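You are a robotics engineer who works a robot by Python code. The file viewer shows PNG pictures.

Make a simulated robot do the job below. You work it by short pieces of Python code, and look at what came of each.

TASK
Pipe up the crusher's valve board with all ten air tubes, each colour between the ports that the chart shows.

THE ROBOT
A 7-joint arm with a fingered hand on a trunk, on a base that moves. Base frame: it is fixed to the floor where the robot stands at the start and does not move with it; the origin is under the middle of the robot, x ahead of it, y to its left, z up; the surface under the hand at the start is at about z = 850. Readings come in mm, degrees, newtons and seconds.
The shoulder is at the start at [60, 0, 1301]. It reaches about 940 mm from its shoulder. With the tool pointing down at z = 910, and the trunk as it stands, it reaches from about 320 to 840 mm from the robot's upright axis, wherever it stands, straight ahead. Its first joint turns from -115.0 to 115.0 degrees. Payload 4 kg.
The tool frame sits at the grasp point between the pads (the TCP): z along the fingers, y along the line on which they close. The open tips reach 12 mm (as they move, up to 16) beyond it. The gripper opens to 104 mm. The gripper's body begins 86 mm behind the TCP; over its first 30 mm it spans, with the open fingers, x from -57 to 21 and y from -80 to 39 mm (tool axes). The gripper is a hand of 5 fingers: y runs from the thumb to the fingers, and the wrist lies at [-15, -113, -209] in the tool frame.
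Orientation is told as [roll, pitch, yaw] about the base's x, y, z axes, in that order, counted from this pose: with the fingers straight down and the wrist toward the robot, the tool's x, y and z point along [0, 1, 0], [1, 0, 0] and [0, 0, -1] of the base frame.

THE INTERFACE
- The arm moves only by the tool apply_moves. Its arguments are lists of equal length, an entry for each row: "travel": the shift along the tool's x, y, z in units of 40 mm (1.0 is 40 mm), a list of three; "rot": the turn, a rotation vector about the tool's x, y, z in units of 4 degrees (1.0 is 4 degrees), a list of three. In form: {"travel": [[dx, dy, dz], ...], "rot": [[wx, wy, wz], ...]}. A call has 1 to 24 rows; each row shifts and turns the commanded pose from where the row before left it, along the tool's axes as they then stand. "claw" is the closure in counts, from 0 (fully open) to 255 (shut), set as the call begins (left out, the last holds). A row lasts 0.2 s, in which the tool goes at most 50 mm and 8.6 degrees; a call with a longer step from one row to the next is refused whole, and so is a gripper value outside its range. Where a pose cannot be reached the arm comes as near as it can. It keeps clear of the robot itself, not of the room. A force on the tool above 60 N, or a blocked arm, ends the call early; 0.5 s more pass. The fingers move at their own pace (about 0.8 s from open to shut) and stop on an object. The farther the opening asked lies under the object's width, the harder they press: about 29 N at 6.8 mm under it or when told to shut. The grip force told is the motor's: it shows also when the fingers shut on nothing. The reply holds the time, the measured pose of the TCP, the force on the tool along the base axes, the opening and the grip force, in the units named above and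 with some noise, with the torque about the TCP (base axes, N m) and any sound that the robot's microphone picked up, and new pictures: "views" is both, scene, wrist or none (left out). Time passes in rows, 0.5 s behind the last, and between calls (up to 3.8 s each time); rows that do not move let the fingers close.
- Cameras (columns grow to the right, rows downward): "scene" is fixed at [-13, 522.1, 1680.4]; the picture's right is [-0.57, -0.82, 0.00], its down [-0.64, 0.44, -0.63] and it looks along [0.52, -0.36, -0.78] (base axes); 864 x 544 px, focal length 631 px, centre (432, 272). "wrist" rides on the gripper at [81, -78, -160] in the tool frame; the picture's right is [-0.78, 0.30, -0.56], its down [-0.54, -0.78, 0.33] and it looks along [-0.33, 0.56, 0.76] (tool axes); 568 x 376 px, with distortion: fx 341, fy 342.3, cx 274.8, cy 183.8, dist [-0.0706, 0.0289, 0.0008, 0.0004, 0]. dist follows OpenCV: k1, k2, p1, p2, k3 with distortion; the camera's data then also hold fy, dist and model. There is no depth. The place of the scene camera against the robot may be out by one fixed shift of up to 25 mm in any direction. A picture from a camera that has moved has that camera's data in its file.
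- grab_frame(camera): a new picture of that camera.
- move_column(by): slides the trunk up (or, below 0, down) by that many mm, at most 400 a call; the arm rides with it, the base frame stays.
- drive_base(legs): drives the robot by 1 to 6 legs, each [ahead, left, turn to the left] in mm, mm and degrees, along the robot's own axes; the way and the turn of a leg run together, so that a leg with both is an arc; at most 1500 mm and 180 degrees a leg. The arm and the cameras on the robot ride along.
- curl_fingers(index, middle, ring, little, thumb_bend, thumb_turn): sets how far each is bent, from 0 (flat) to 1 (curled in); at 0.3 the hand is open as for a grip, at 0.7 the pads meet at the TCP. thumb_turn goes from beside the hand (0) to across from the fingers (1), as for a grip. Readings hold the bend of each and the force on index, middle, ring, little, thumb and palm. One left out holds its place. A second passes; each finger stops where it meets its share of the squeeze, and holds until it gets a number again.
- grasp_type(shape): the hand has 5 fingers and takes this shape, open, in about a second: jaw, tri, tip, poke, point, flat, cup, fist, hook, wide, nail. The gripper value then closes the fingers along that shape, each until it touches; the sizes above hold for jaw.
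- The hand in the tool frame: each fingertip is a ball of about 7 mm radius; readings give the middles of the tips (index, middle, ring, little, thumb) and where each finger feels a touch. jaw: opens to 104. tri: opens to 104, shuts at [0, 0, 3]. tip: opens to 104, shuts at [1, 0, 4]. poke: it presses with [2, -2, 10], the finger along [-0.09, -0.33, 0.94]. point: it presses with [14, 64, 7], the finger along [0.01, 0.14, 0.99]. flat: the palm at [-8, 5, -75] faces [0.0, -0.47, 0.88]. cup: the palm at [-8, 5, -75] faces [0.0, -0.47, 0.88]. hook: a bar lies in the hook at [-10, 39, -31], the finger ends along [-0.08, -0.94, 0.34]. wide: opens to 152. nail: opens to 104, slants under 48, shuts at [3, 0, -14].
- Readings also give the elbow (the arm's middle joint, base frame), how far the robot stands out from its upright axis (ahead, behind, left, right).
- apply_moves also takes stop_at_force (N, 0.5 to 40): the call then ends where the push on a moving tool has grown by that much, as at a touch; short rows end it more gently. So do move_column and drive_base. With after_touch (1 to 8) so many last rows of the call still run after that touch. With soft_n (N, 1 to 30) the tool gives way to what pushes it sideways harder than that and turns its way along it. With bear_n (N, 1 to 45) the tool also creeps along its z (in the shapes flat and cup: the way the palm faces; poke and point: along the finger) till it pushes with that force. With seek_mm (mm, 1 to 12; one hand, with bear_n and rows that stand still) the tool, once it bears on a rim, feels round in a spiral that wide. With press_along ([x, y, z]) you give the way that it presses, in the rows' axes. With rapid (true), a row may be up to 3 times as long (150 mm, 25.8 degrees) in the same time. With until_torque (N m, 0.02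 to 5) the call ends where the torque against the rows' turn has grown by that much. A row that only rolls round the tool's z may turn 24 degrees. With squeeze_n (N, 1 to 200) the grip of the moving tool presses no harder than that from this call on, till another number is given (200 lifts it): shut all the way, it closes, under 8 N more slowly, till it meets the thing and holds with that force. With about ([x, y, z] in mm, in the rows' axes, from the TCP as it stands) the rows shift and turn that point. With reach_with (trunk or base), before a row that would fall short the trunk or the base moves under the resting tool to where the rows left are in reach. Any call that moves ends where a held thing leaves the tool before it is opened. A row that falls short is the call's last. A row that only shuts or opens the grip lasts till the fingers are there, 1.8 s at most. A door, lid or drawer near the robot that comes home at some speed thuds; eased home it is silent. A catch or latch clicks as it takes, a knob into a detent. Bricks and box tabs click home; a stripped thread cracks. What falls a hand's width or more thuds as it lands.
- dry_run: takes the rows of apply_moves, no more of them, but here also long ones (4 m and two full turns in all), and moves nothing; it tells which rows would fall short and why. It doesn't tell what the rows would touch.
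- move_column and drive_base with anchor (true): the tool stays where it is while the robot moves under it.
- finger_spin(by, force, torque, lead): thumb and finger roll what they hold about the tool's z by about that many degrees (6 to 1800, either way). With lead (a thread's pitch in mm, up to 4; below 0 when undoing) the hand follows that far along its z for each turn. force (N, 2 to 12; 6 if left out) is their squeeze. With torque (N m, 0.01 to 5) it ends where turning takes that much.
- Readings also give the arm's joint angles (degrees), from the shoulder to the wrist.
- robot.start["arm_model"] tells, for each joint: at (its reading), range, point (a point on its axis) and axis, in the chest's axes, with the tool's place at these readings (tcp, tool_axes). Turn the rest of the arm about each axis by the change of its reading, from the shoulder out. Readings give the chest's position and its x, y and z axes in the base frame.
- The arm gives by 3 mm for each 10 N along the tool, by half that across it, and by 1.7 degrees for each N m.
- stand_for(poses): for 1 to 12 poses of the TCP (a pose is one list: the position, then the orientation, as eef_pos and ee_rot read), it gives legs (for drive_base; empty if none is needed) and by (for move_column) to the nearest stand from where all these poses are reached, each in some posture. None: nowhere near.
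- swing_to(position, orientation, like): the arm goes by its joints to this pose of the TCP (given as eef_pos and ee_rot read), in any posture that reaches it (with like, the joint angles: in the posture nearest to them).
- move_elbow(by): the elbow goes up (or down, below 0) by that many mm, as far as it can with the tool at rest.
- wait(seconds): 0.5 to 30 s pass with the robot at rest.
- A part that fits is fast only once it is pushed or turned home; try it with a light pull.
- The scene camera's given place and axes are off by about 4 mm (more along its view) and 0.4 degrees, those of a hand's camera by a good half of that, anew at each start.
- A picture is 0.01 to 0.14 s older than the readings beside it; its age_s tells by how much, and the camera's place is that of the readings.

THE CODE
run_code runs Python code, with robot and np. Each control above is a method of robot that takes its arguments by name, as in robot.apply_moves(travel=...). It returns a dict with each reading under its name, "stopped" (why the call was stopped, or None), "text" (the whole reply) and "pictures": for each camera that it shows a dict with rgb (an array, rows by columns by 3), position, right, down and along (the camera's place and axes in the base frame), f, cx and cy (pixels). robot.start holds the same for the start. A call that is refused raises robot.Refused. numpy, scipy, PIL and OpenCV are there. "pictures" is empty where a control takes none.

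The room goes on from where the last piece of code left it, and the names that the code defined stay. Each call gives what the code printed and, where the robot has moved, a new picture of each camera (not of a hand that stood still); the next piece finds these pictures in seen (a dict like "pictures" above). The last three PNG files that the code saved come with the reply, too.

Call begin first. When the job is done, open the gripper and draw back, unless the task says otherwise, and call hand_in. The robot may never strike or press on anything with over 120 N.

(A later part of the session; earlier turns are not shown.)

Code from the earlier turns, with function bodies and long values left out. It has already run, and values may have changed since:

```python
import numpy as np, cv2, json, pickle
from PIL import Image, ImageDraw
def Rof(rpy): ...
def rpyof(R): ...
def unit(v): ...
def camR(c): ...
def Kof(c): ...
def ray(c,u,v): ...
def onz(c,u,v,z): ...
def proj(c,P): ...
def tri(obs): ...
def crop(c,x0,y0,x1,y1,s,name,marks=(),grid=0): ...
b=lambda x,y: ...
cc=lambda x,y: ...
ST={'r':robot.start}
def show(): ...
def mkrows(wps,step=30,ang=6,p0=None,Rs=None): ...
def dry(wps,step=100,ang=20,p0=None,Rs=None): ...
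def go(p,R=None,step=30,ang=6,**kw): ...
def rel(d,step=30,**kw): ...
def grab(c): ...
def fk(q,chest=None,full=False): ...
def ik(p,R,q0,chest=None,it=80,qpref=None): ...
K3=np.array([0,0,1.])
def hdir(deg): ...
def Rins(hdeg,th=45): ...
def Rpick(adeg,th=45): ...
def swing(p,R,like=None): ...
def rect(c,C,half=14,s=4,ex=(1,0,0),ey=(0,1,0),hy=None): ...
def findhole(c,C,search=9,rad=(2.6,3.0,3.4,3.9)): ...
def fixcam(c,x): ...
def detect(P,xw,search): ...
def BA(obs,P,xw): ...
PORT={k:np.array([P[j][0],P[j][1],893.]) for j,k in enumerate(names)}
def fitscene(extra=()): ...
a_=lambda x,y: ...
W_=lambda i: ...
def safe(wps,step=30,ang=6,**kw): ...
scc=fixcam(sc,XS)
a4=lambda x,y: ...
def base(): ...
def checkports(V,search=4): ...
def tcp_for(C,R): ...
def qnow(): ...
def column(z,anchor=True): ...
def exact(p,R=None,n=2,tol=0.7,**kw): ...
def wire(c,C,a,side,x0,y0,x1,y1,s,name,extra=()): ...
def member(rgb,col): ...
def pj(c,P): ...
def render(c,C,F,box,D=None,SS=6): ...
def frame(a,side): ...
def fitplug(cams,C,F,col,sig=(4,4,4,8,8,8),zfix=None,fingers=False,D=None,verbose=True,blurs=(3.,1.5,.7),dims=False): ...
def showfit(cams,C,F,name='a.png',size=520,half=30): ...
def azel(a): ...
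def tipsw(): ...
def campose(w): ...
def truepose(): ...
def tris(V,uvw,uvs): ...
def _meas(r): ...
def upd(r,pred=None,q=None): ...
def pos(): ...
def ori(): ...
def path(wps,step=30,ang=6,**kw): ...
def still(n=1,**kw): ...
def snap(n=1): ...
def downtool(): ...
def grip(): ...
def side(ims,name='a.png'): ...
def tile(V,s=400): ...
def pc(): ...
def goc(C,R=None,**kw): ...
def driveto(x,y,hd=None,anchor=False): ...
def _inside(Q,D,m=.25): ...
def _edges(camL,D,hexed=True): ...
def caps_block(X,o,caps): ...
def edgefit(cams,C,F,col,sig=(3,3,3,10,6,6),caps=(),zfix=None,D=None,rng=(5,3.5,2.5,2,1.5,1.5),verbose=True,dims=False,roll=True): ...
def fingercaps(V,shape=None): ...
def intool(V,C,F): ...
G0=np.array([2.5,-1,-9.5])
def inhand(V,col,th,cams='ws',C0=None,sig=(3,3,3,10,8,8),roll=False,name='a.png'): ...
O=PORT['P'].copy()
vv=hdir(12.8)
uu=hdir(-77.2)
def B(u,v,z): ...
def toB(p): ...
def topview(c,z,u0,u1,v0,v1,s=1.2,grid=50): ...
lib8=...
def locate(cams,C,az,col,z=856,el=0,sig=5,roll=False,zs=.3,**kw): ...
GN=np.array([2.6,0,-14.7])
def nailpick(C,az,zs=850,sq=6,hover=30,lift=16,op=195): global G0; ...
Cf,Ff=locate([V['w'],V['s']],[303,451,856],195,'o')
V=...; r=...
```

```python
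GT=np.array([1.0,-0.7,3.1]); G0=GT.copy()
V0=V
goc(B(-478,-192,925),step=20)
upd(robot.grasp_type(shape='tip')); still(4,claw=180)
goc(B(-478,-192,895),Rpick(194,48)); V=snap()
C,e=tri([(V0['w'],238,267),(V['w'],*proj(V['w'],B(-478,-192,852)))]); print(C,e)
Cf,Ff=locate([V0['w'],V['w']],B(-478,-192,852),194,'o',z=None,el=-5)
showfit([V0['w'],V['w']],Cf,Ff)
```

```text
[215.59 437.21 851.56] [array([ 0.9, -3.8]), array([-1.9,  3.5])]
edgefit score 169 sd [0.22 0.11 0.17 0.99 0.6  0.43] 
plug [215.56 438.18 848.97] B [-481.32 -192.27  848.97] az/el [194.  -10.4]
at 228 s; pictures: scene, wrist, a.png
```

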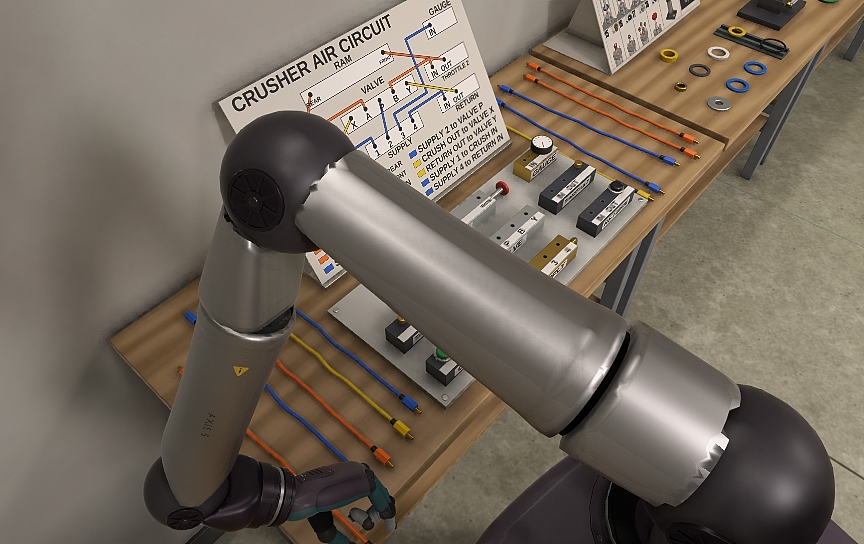

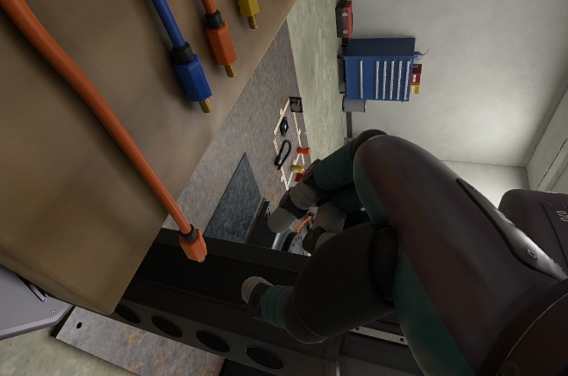

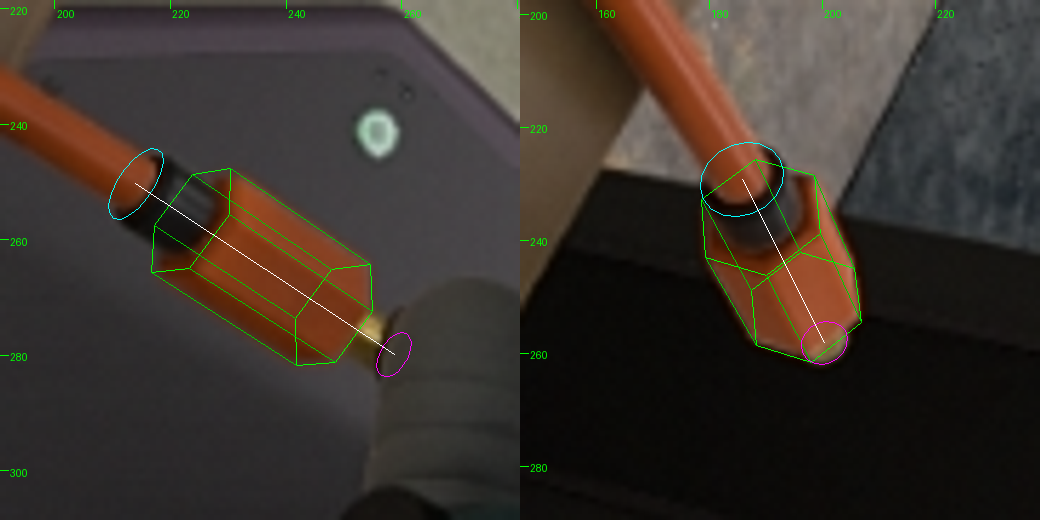

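```python
def Rgrip(a,th,y=None):
    a=unit(a); y=unit(np.cross(K3,a)) if y is None else unit(y-a*(y@a)); n=np.cross(y,a)
    c,s=np.cos(np.radians(th)),np.sin(np.radians(th)); z=a*c+n*s; x=-a*s+n*c
    return np.array([x,y,z]).T
Rg=Rgrip(Ff[:,0],42); print(rpyof(Rg),Rg[:,2])
nn=np.cross(Rg[:,1],Ff[:,0])
Ct=Cf+0.7*nn
goc(Ct-nn*20,Rg,claw=190); goc(Ct,Rg,step=7); still(2)
T_=[tile(snap())]
r=still(8,claw=255,squeeze_n=6); grip()
T_.append(tile(snap()))
for sq in (6,10,10,15,15):
    r=still(10,claw=255,squeeze_n=sq); grip()
    if r['stopped']: break
V=snap();T_.append(tile(V))
side([t.crop((0,0,400,400)) for t in T_])
```

```text
[-37.65   0.   -75.97] [-0.59 -0.15 -0.79]
w 6.6 gf 2.5 ff 2.9 3.2 tips [0.8 9.9 5.1] [ -0.1 -13.5   3.6] tipz [846.44 848.18] F [-0.1, 0.1, -0.2] {'touch': [[2.0, 4.8, 5.9], None, None, None, [0.9, -9.3, 4.2]]}
w 6.6 gf 3.7 ff 2.7 3.2 tips [0.8 9.9 5.1] [  1.2 -15.4   2.9] tipz [846.46 847.91] F [0.0, 0.3, 0.1] {'touch': [[2.9, 5.9, 5.6], None, None, None, [1.9, -9.3, 4.3]]}
w 6.5 gf 4.9 ff 4.0 4.4 tips [0.8 9.9 5.1] [  1.2 -13.7   3.8] tipz [846.43 847.22] F [-0.5, -0.1, 0.5] {'touch': [[3.5, 5.6, 6.3], None, None, None, [1.9, -8.1, 4.8]]}
w 6.5 gf 4.6 ff 4.1 4.4 tips [0.8 9.9 5.1] [  1.2 -13.7   3.8] tipz [846.44 847.22] F [-0.1, -0.2, 0.1] {'touch': [[3.0, 4.4, 6.0], None, None, None, [1.7, -8.3, 4.4]]}
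w 4.1 gf 6.6 ff 6.0 6.1 tips [1.  9.2 4.7] [  0.7 -14.3   3. ] tipz [846.63 848.16] F [0.0, 1.1, 0.4] {'touch': [[2.6, 5.0, 6.6], None, None, None, [2.0, -9.0, 4.4]]}
w 4.1 gf 6.7 ff 5.8 6.1 tips [1.  9.2 4.7] [  0.7 -14.3   3. ] tipz [846.63 848.16] F [-0.4, -0.8, -0.2] {'touch': [[2.5, 4.9, 5.9], None, None, None, [2.6, -8.8, 4.4]]}
at 244 s; pictures: scene, wrist, a.png
```

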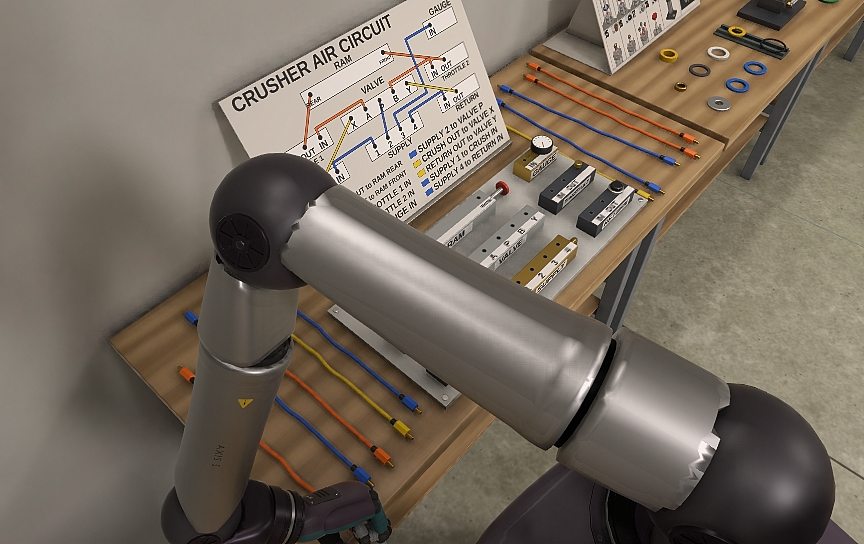

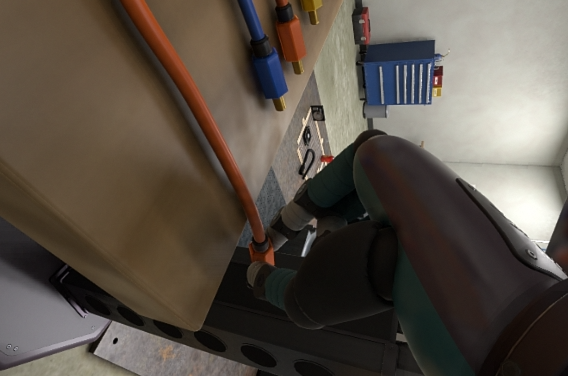

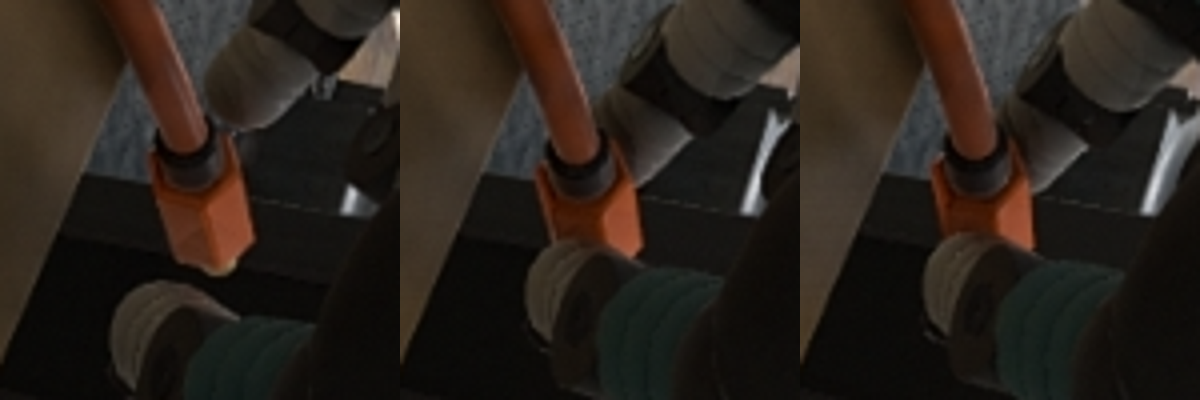

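```python
r=rel([0,0,30],step=6); grip()
if not r['stopped']:
    r=rel(vv*70+[0,0,10],step=12); grip()
T_=[tile(snap())]
for sq in (22,22,30,30):
    if r['stopped']: break
    r=still(10,claw=255,squeeze_n=sq); grip()
V=snap();T_.append(tile(V))
side(T_,'b.png')
if not r['stopped']: Ch,Fh=inhand(V,'o',40,C0=[2,-2,5])
```

```text
w 3.9 gf 7.2 ff 5.9 5.8 tips [1.  9.2 4.7] [  1.  -13.4   3.3] tipz [877.17 878.32] F [-0.2, 0.3, -0.6] {'touch': [[1.7, 5.4, 6.6], None, None, None, [1.9, -7.5, 4.4]]}
STOPPED: stopped in row 6: the held thing left the tool; the commanded pose is now the measured one
w 0.1 gf 5.7 ff 0.0 0.1 tips [2.1 4.3 4. ] [-1.5 -7.2  4. ] tipz [884.15 886.37] F [-0.8, -0.8, 0.4] {}
at 249 s; pictures: scene, wrist, b.png
```

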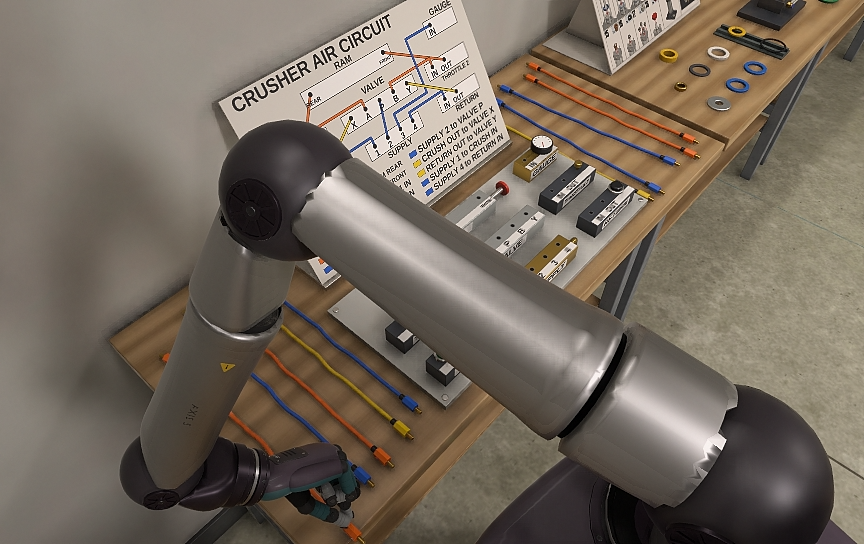

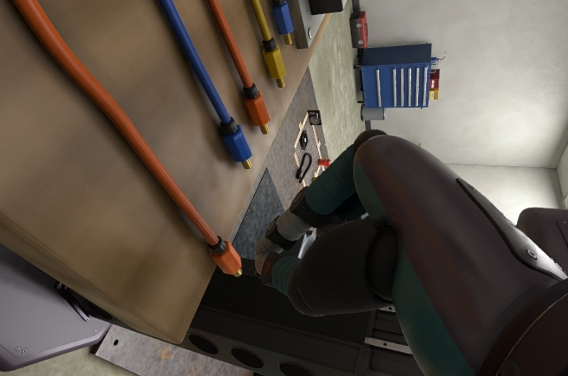

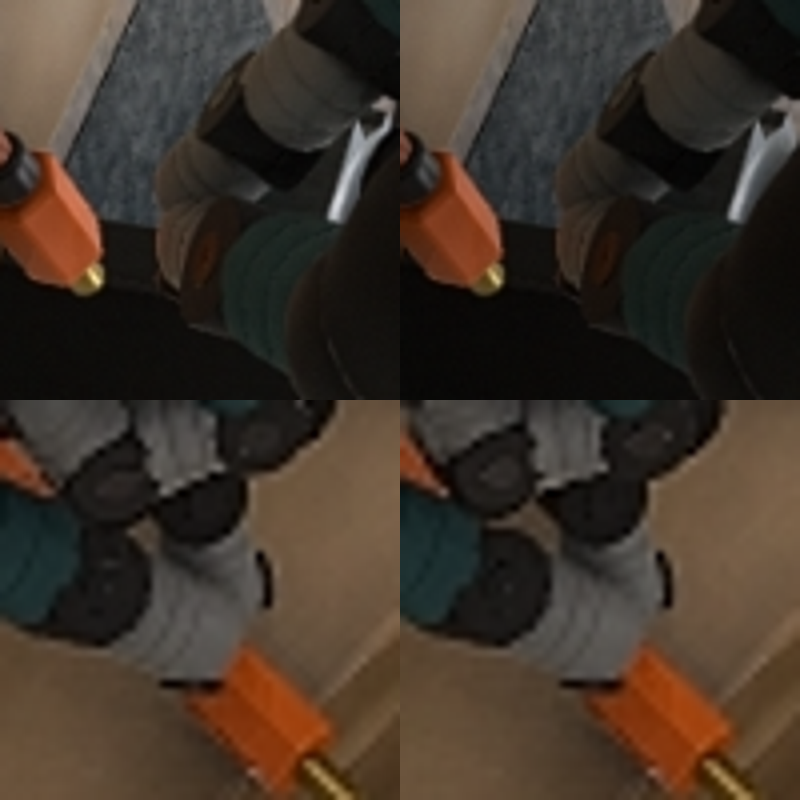

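```python
rel([0,0,20]); still(3,claw=180,squeeze_n=200)
V0=snap()
upd(robot.grasp_type(shape='nail')); G0=GN.copy(); still(4,claw=190)
C0=onz(V0['s'],355,535,856); print(C0,toB(C0))
goc(C0+[0,0,40],Rpick(195,90)); V=snap()
Cf,Ff=locate([V0['w'],V['w']],C0,195,'o',z=None,el=0)
showfit([V0['w'],V['w']],Cf,Ff,size=400)
```

```text
[246.65 448.28 856.  ] [-484.27 -159.72  856.  ]
edgefit score 156 sd [0.17 0.16 0.31 1.16 1.04 0.59] 
plug [252.57 449.52 855.95] B [-484.17 -153.67  855.95] az/el [190.3   4.5]
at 257 s; pictures: scene, wrist, a.png
```

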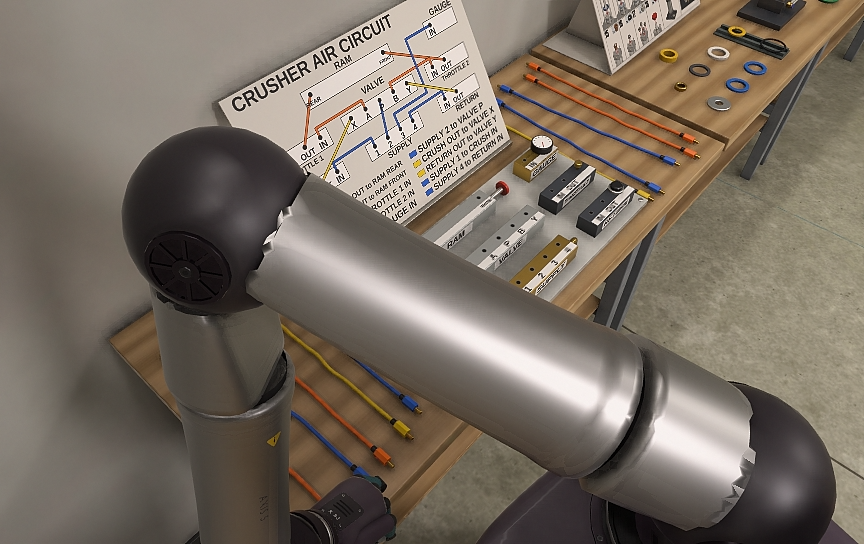

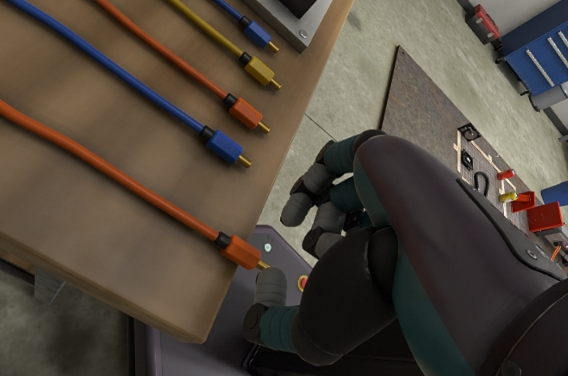

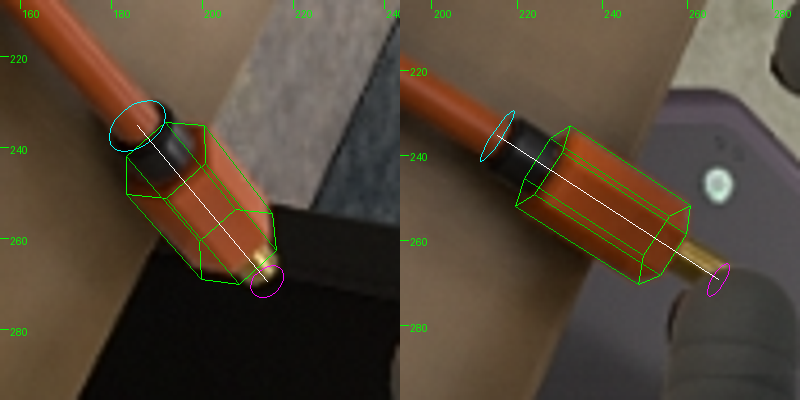

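```python
r=nailpick(Cf-Ff[:,0]*1.0,191,lift=10)
if not r['stopped']:
    C=B(-478,-232,862); r=goc(C,Rpick(193,90),step=12); r=goc(C-[0,0,22],Rpick(193,100),step=6); grip()
    r=still(5,claw=185,squeeze_n=200)
    rel([0,0,30])
    V0=snap()
    rel([0,0,20])
    upd(robot.grasp_type(shape='tri')); still(4,claw=175); print(ST['r']['fingertips'])
    G0=np.array([0,-1,4.]); goc(B(-478,-235,870),Rpick(193,60)); V=snap(); show()
```

```text
w 24.3 gf 0.0 ff 2.9 0.3 tips [  2.2  19.  -13.9] [  2.3 -20.7 -15.7] tipz [856.17 858.04] F [-0.9, -0.3, 3.8] {'touch': [[6.0, 14.6, -7.6], None, None, None, None]}
w 9.0 gf 6.0 ff 7.4 6.5 tips [  3.6  10.5 -13.5] [  2.9 -14.2 -15.2] tipz [855.76 857.55] F [-0.2, 0.3, 3.9] {'touch': [[4.2, 5.9, -12.4], None, None, None, [2.5, -7.9, -13.3]]}
w 6.1 gf 6.1 ff 5.3 5.3 tips [  4.9   8.9 -13.2] [  2.6 -12.9 -15.1] tipz [865.89 867.87] F [0.2, 0.1, 1.3] {'touch': [[3.1, 3.7, -10.3], None, None, None, [3.5, -7.9, -10.7]]}
w 6.0 gf 5.9 ff 6.5 6.3 tips [  3.3   9.6 -13.3] [  1.8 -12.7 -14.8] tipz [839.59 840.8 ] F [-0.5, 1.0, 0.9] {'touch': [[1.9, 4.4, -9.9], None, None, None, [0.4, -7.8, -11.7]]}
[[9.4, 22.4, 3.9], [-8.5, 23.2, 3.3], [-25.2, -7.1, -56.4], [-36.9, -8.6, -62.4], [-0.4, -23.8, 2.6]]
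t 278.3 p [175.9, 425.0, 873.5] rpy [-30.2, 0.1, -77.0] F [0.2, -0.6, 0.3] T [0.02, 0.03, 0.01] w 31.7 gf 0.0 ff [0.0, 0.0, 0.0, 0.1, 0.1, 0.0] q [-27.4, 71.9, 26.6, 104.4, 135.3, -66.4, -24.6]
at 278 s; pictures: scene, wrist
```

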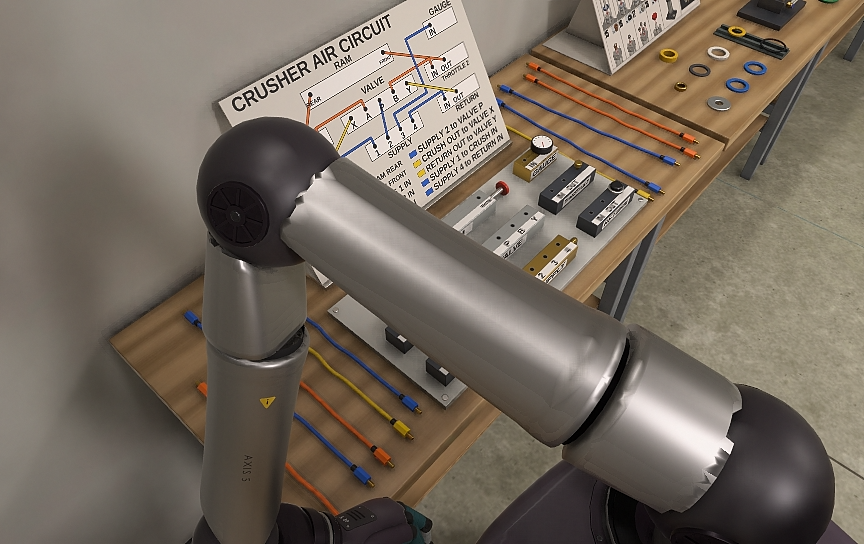

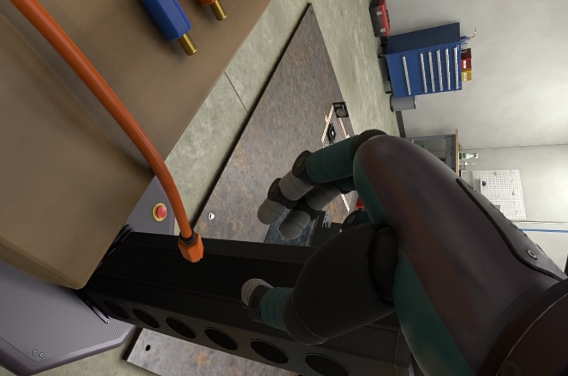

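```python
def blob(c,col,uv,r=25):
    m=member(c['rgb'],col); d=cv2.distanceTransform((m>.5).astype(np.uint8),cv2.DIST_L2,5); d=cv2.GaussianBlur(d,(0,0),2)
    yy,xx=np.mgrid[:m.shape[0],:m.shape[1]]; d=d*(np.hypot(xx-uv[0],yy-uv[1])<r)
    w=np.clip(d-0.7*d.max(),0,None); return np.array([(w*xx).sum(),(w*yy).sum()])/w.sum()
g=B(-478,-228,830)
C0,e=tri([(c,*blob(c,'o',proj(c,g),35)) for c in (V0['w'],V['w'])]); print(C0,toB(C0),e)
Cf,Ff=locate([V0['w'],V['w']],C0,193,'o',z=None,el=-25)
showfit([V0['w'],V['w']],Cf,Ff,size=400)
```

```text
[179.75 432.54 822.33] [-483.75 -228.45  822.33] [array([-0.3,  1.1]), array([ 0.6, -1. ])]
edgefit score 143 sd [0.26 0.13 0.19 1.27 0.65 0.48] 
plug [181.75 430.29 818.44] B [-481.11 -227.    818.44] az/el [193.7 -25.5]
at 278 s; pictures: a.png
```

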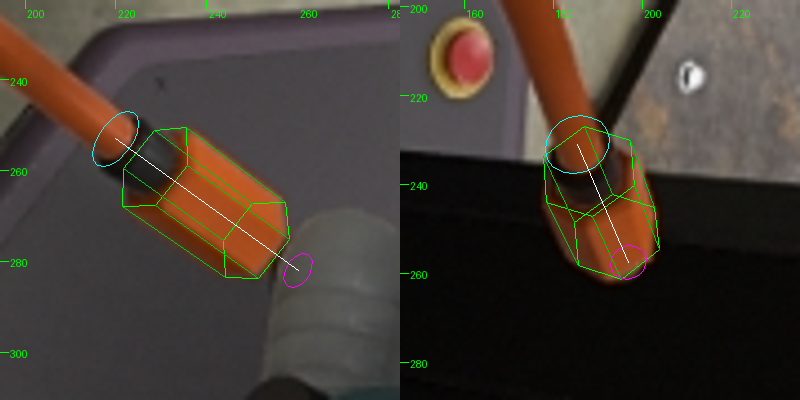

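```python
def grip():
    r=ST['r'];t=np.array(r['fingertips']); ix=[0,1,4] if r['shape']=='tri' else [0,4]
    tc=r.get('touch'); 
    print('w',r['gripper_width'],'gf',r['gripper_force'],'ff',[r['finger forces'][i] for i in range(6) if i in ix or r['finger forces'][i]>.4],'tips',*[t[i] for i in ix],'z',np.round(tipsw()[ix,2],1),'F',r['contact_force'],'touch',None if tc is None else [x for x in tc if x])
G3=np.array([0.2,0.5,3.7]); G0=G3.copy()
a=hdir(193.7)*np.cos(np.radians(28))-K3*np.sin(np.radians(28))
Rg=Rgrip(a,28); nn=np.cross(Rg[:,1],a); Ct=Cf+[0,0,1]
goc(Ct-nn*25,Rg,claw=180); goc(Ct,Rg,step=7); still(2)
T_=[tile(snap())]
r=still(10,claw=255,squeeze_n=6); grip()
T_.append(tile(snap()))
for sq in (10,15,15,22,22):
    r=still(10,claw=255,squeeze_n=sq); grip()
    if r['stopped']: break
V=snap();T_.append(tile(V))
side([t.crop((0,0,400,400)) for t in T_])
```

```text
Traceback (most recent call last):
  File "code44", line 10, in <module>
    T_=[tile(snap())]
        ~~~~^^^^^^^^
  File "code23", line 7, in tile
    u,v=proj(V['s'],c); I2=crop(V['s'],int(u)-25,int(v)-25,int(u)+25,int(v)+25,s/50,None)
                           ~~~~^^^^^^^^^^^^^^^^^^^^^^^^^^^^^^^^^^^^^^^^^^^^^^^^^^^^^^^^^^
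ValueError: height and width must be > 0
at 281 s; pictures: scene, wrist
```

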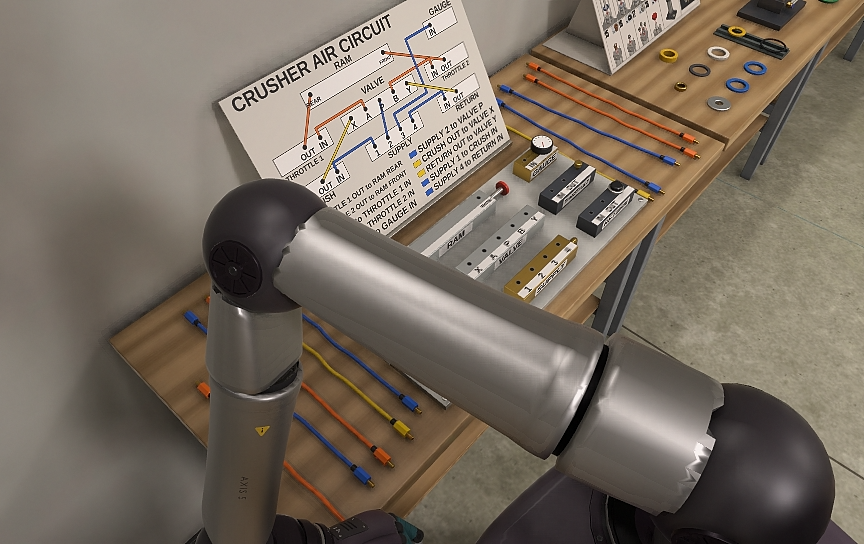

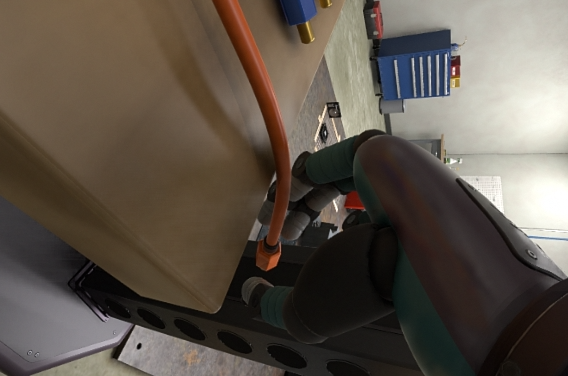

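```python
def cropc(c,uv,h,size,marks=()):
    x0,y0=int(uv[0])-h,int(uv[1])-h; pad=cv2.copyMakeBorder(c['rgb'],600,600,600,600,cv2.BORDER_CONSTANT)
    x0=int(np.clip(x0,-590,c['rgb'].shape[1]+590-2*h));y0=int(np.clip(y0,-590,c['rgb'].shape[0]+590-2*h))
    return crop(pad,x0+600,y0+600,x0+600+2*h,y0+600+2*h,size/(2*h),None,marks=[(m[0]+600,m[1]+600) for m in marks])
def tile(V,s=400,scene=True):
    c=V['p']+V['R']@G0
    J=Image.new('RGB',(s,2*s if scene else s));J.paste(cropc(V['w'],proj(V['w'],c),50,s),(0,0))
    if scene: J.paste(cropc(V['s'],proj(V['s'],c),25,s),(0,s))
    return J
T_=[tile(snap(),scene=False)]
r=still(10,claw=255,squeeze_n=6); grip()
T_.append(tile(snap(),scene=False))
for sq in (10,15,15,22,22):
    r=still(10,claw=255,squeeze_n=sq); grip()
    if r['stopped']: break
V=snap();T_.append(tile(V,scene=False))
side(T_)
```

```text
w 5.4 gf 5.9 ff [3.5, 2.1, 5.2] tips [9.1 9.5 3.9] [-8.7  9.5  4.3] [ -0.1 -12.6   3.1] z [814.2 823.8 820. ] F [0.0, 0.2, 0.0] touch [[6.6, 5.7, 3.3], [-5.0, 5.5, 9.3], [2.0, -6.3, 3.5]]
w 4.7 gf 9.9 ff [5.7, 3.1, 8.0] tips [9.2 9.1 4.3] [-8.8  8.   4.8] [ -0.2 -11.1   3.8] z [813.9 823.4 819.5] F [0.2, 0.3, 0.2] touch [[6.6, 4.9, 2.9], [-5.2, 4.1, 7.0], [2.3, -5.8, 3.6]]
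w 4.1 gf 15.1 ff [9.6, 5.0, 13.7] tips [9.2 9.1 4.3] [-9.4  7.   3.1] [ -0.4 -10.6   2.5] z [813.9 825.2 820.6] F [-0.6, 0.0, 0.0] touch [[6.8, 4.8, 3.3], [-5.8, 4.5, 6.6], [2.5, -5.7, 3.6]]
w 3.7 gf 15.0 ff [10.3, 5.6, 13.6] tips [9.2 9.1 4.3] [-8.7  6.1  4.4] [ -0.4 -10.6   2.5] z [813.9 823.7 820.6] F [0.2, 0.8, 0.3] touch [[6.5, 5.5, 3.8], [-5.4, 3.8, 7.7], [1.8, -6.0, 3.1]]
STOPPED: stopped in row 5: the held thing left the tool; the commanded pose is now the measured one
w 0.0 gf 16.9 ff [6.0, 8.1, 0.1] tips [9.7 3.6 2.3] [-8.5  2.9  1.2] [1.7 2.2 0.1] z [814.3 825.3 820.6] F [0.8, 0.3, -0.1] touch [[8.4, 15.7, -7.2], [-2.5, 17.9, -4.9]]
at 294 s; pictures: scene, wrist, a.png
```

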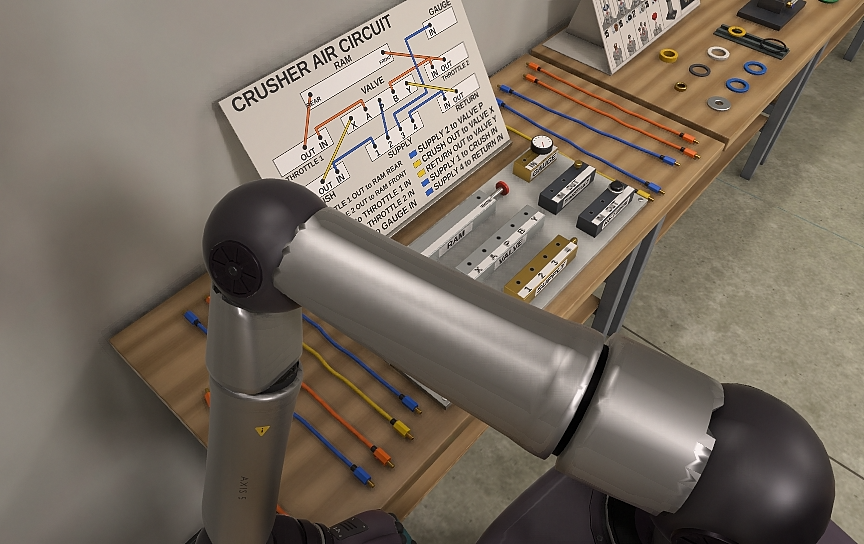

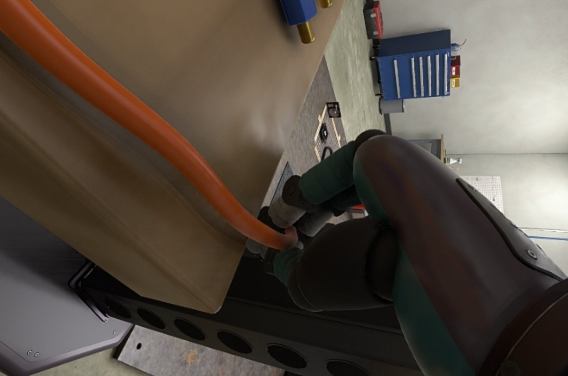

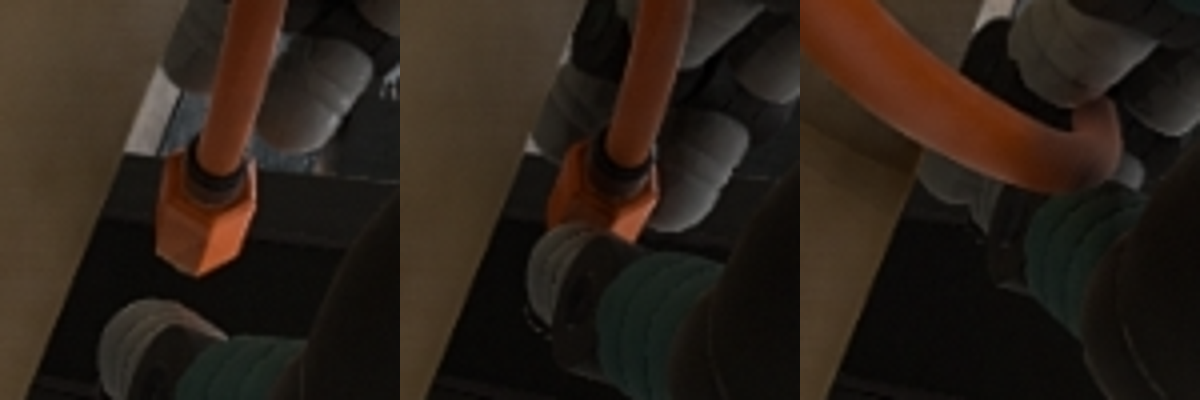

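```python
r=still(6,claw=235,squeeze_n=6); grip()
T_=[tile(snap(),scene=False)]
r=still(6,claw=170); grip()
V=snap();T_.append(tile(V,scene=False)); side(T_)
```

```text
w 8.0 gf 0.1 ff [11.6, 12.0, 0.0] tips [ 8.2 10.1  3.8] [-9.2 10.3  4.4] [ -0.3 -12.3   3.3] z [813.9 823.1 819. ] F [-0.8, -0.4, -0.6] touch [[7.0, 24.4, -6.3], [-3.5, 27.0, -6.2]]
w 34.2 gf 0.1 ff [9.4, 6.8, 0.0] tips [ 8.6 23.4  4.6] [-9.8 23.7  3. ] [  0.  -25.    3.3] z [813.  824.6 818.8] F [0.8, -0.9, 0.0] touch [[7.1, 37.4, -7.0], [-4.2, 38.5, -7.3]]
at 300 s; pictures: scene, wrist, a.png
```

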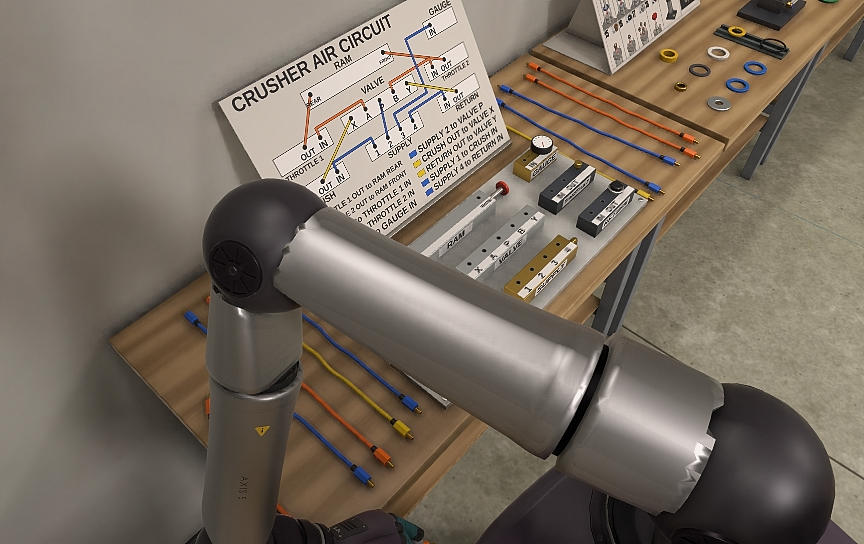

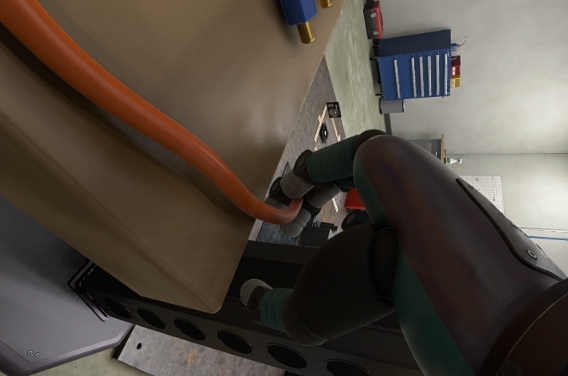

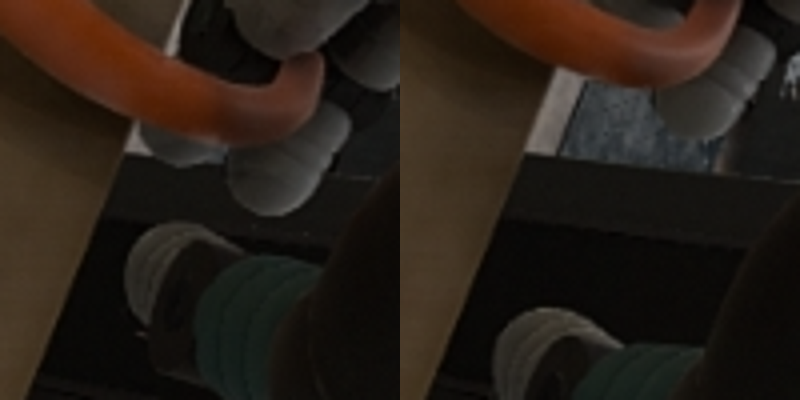

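```python
goc(pc()+[0,0,85],step=15); goc(pc()+vv*120-uu*25,Rpick(193,75),step=15); grip()
V=snap(); print(toB(pc()))
side([cropc(V['w'],(290,210),100,500),cropc(V['s'],proj(V['s'],pc()),60,500)])
```

```text
w 34.6 gf 0.0 ff [2.8, 2.5, 0.1] tips [ 8.  25.   3.2] [-8.  24.6  3.5] [  0.  -25.    3.3] z [903.3 907.2 905.2] F [-0.8, -1.0, -0.2] touch [[7.2, 39.8, -12.9], [-3.1, 43.9, -14.1]]
[-505.87 -107.5   904.8 ]
at 306 s; pictures: scene, wrist, a.png
```

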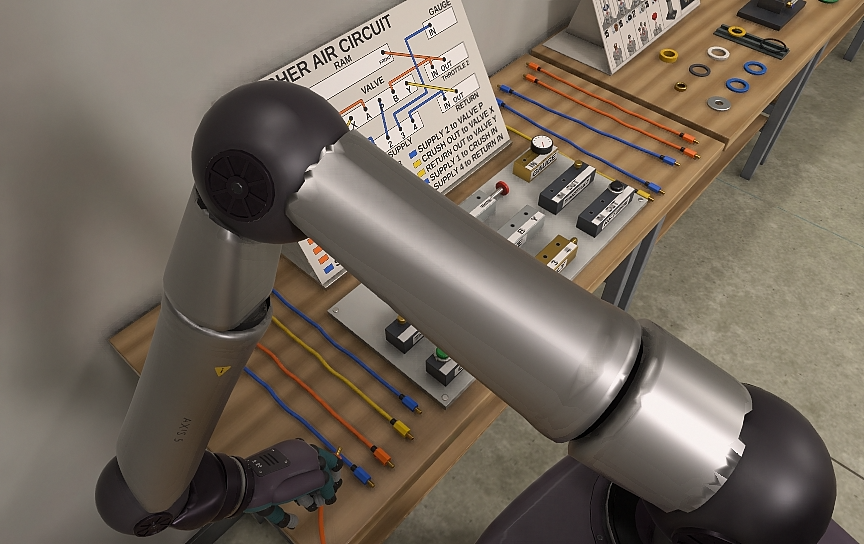

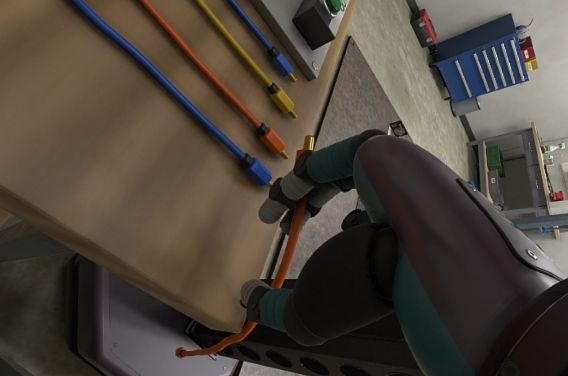

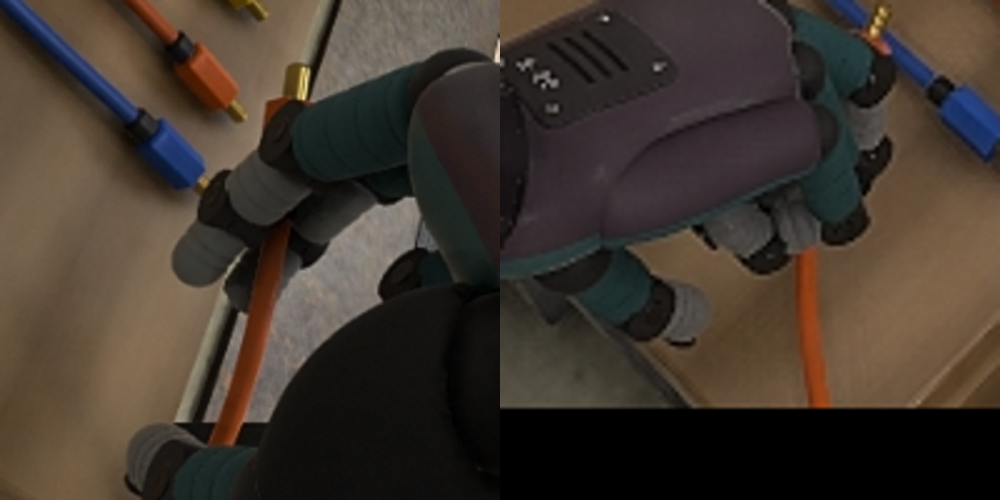

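```python
R=ori()
for z,v in ((1000,-90),(1120,-70),(1250,-50)):
    r=goc(B(-470,v,z),R,step=14); grip(); print(ST['r']['elbow'])
    if r['stopped']: break
still(10); V=snap()
```

```text
w 33.6 gf 0.1 ff [1.9, 1.6, 0.0] tips [ 9.2 25.   3.6] [-8.7 24.   4.5] [  0.  -25.    3.3] z [ 997.1 1001.   999.7] F [-0.4, -0.8, -0.4] touch [[6.8, 40.4, -14.8], [-4.3, 43.3, -13.9]]
[262.7, 362.9, 1483.8]
w 34.8 gf 0.1 ff [1.9, 1.4, 0.0] tips [ 8.9 23.9  4.7] [-8.7 24.   4.5] [  0.  -25.    3.3] z [1115.8 1120.6 1119.4] F [-0.6, -0.2, -0.7] touch [[7.9, 39.6, -15.2], [-3.8, 44.0, -14.4]]
[219.4, 330.0, 1544.1]
w 32.3 gf 0.0 ff [1.3, 1.6, 0.1] tips [ 9.1 24.5  4.7] [-8.7 24.   4.5] [  0.  -25.    3.3] z [1247.4 1252.3 1251.1] F [-0.7, 0.2, -0.3] touch [[8.3, 40.1, -15.3], [-4.0, 43.0, -14.6]]
[174.5, 311.8, 1573.1]
at 322 s; pictures: scene, wrist
```

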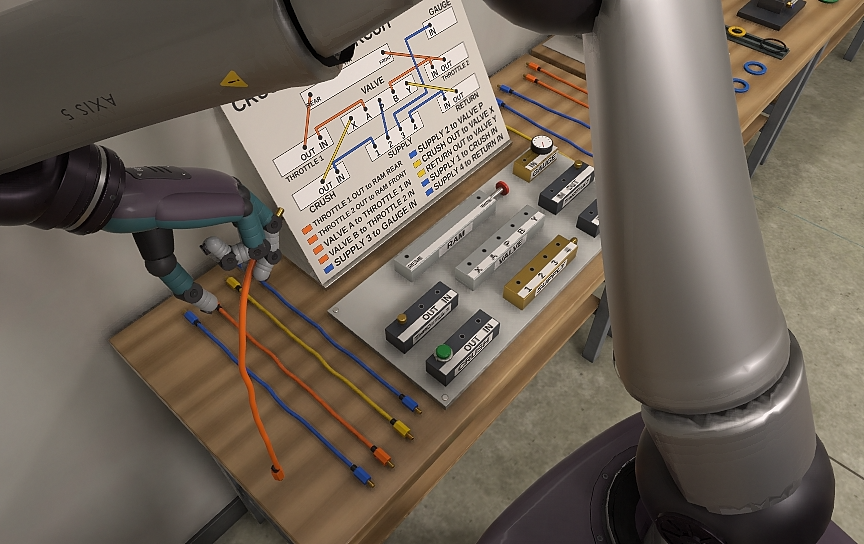

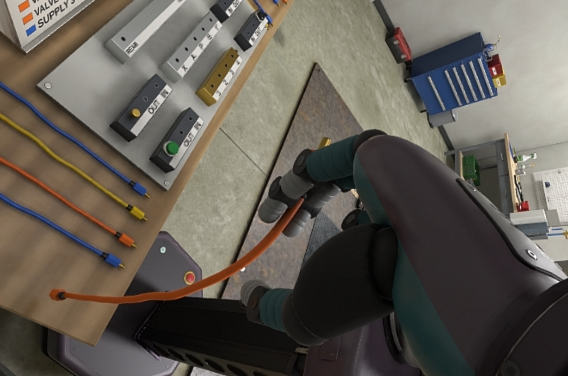

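```python
Bp,e=tri([(V['w'],58,295),(V['s'],278,473)]); print(Bp,toB(Bp),e)
R=Rof([0,0,13])
r=goc(B(-490,-40,1255),R,step=10,ang=4); grip(); show()
still(15); V=snap()
```

```text
[343.95 493.02 918.79] [-506.35  -54.93  918.79] [array([ 0.3, -0.4]), array([-0.3,  0.3])]
w 34.7 gf 0.1 ff [1.5, 1.8, 0.1] tips [ 9.9 23.5  3.2] [-7.2 24.9  2.9] [  0.  -25.    3.3] z [1255.5 1255.9 1255.2] F [-0.2, 0.8, 0.0] touch [[7.8, 40.8, -17.1], [-4.0, 43.2, -14.8]]
t 331.1 p [360.2, 480.4, 1259.2] rpy [-0.1, -0.3, 13.0] F [-0.2, 0.8, 0.0] T [-0.01, 0.0, 0.0] w 34.7 gf 0.1 ff [1.5, 1.8, 0.0, 0.0, 0.1, 0.0] q [6.6, -2.8, 41.0, 117.7, 157.1, -31.4, -141.3]
at 335 s; pictures: scene, wrist
```

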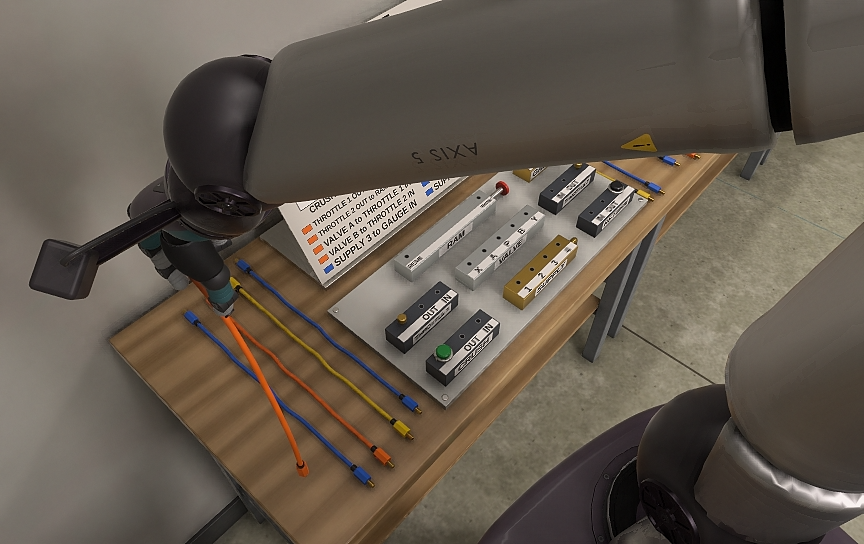

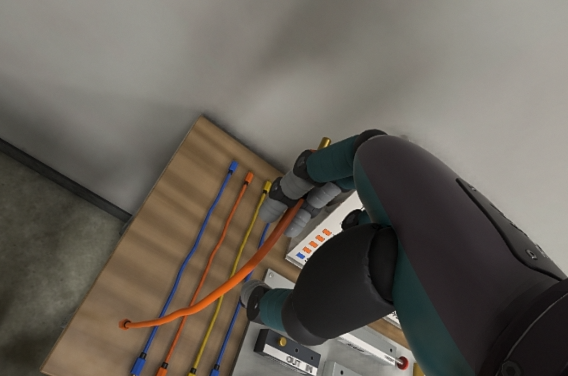

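```python
Bp,e=tri([(V['w'],125,324),(V['s'],303,470)]); print(Bp,toB(Bp),e)
wps=[(tcp_for(B(-495,v,z),R),R) for v,z in ((-40,1210),(30,1180),(120,1110),(185,1010),(205,930),(210,890))]
safe(wps[:3],step=16); grip(); V=snap(); Image.fromarray(V['s']['rgb']).save('a.png')
safe(wps[3:],step=16); grip(); show()
```

```text
[330.6  465.54 917.11] [-482.51  -74.03  917.11] [array([-0., -0.]), array([ 0.1, -0.1])]
w 35.2 gf 0.2 ff [1.2, 0.9, 0.0] tips [ 9.2 24.   3. ] [-7.7 23.9  3.5] [  0.  -25.    3.3] z [1110.7 1110.1 1110.5] F [-0.4, -0.3, 0.5] touch [[7.4, 39.8, -14.9], [-4.0, 43.4, -13.5]]
w 35.7 gf 0.0 ff [0.4, 0.5, 0.1] tips [ 9.5 24.2  4. ] [-9.6 24.6  3.7] [  0.  -25.    3.3] z [890.5 890.8 891.2] F [0.1, 0.0, 0.7] touch [[6.6, 40.9, -15.2], [-5.0, 44.1, -14.0]]
t 347.9 p [602.4, 537.6, 894.6] rpy [-0.1, 0.0, 13.0] F [0.1, 0.0, 0.7] T [0.01, 0.01, 0.0] w 35.7 gf 0.0 ff [0.4, 0.5, 0.1, 0.0, 0.1, 0.0] q [-19.0, 71.4, 10.4, 72.1, 86.3, -14.0, -84.2]
at 348 s; pictures: scene, wrist, a.png
```

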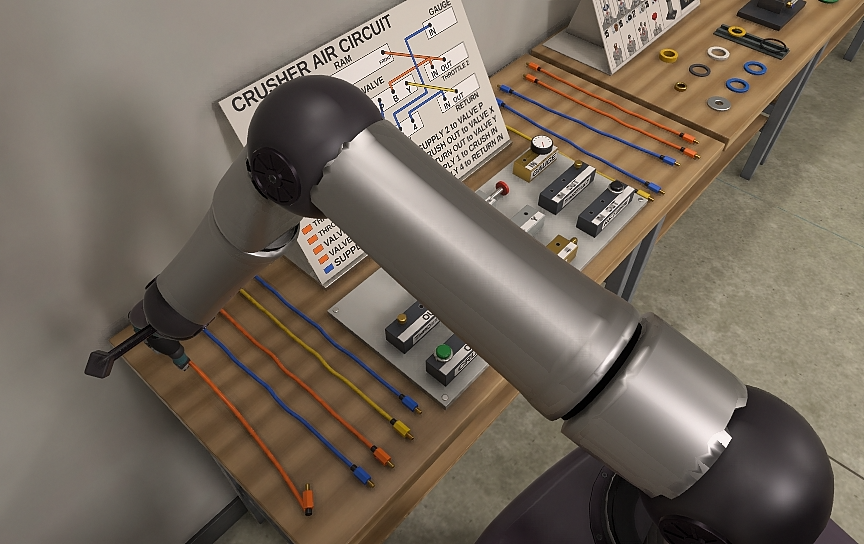

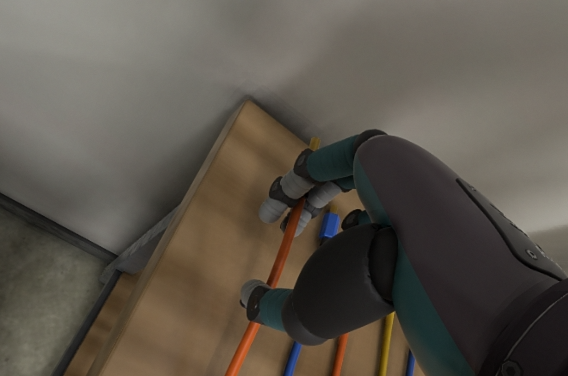

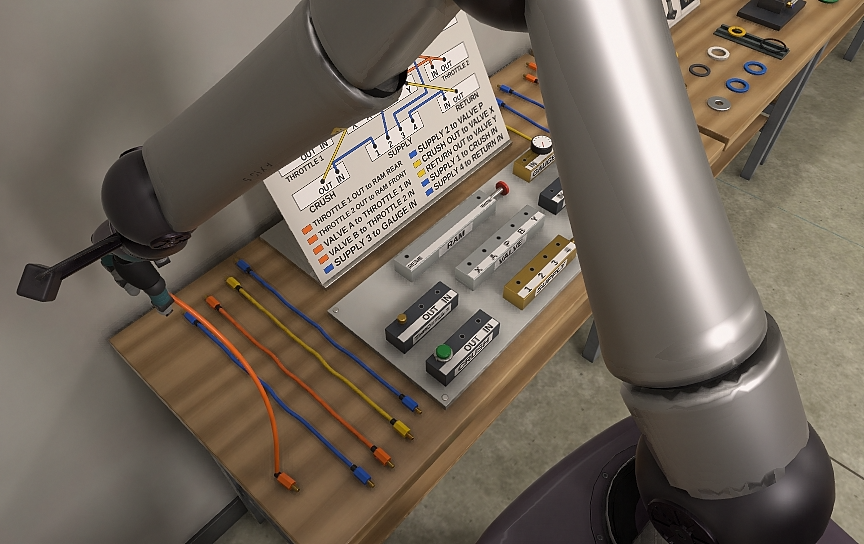

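```python
goc(B(-495,232,874),R,step=8)
r=upd(robot.curl_fingers(middle=0.75)); grip()
r=upd(robot.curl_fingers(middle=0.95)); grip()
V=snap(); side([cropc(V['w'],(290,210),100,500)])
```

```text
w 34.7 gf 0.3 ff [0.3, 0.0] tips [ 9.6 23.8  4.3] [  0.  -25.    3.3] z [873.9 874.9] F [0.2, 0.9, -0.2] touch [[5.7, 40.4, -14.0]]
w 35.1 gf 0.6 ff [0.8, 0.0] tips [ 9.6 23.8  4.3] [  0.  -25.    3.3] z [873.8 874.8] F [-0.6, 0.1, 0.1] touch [[4.7, 39.4, -12.7]]
at 353 s; pictures: scene, wrist, a.png
```

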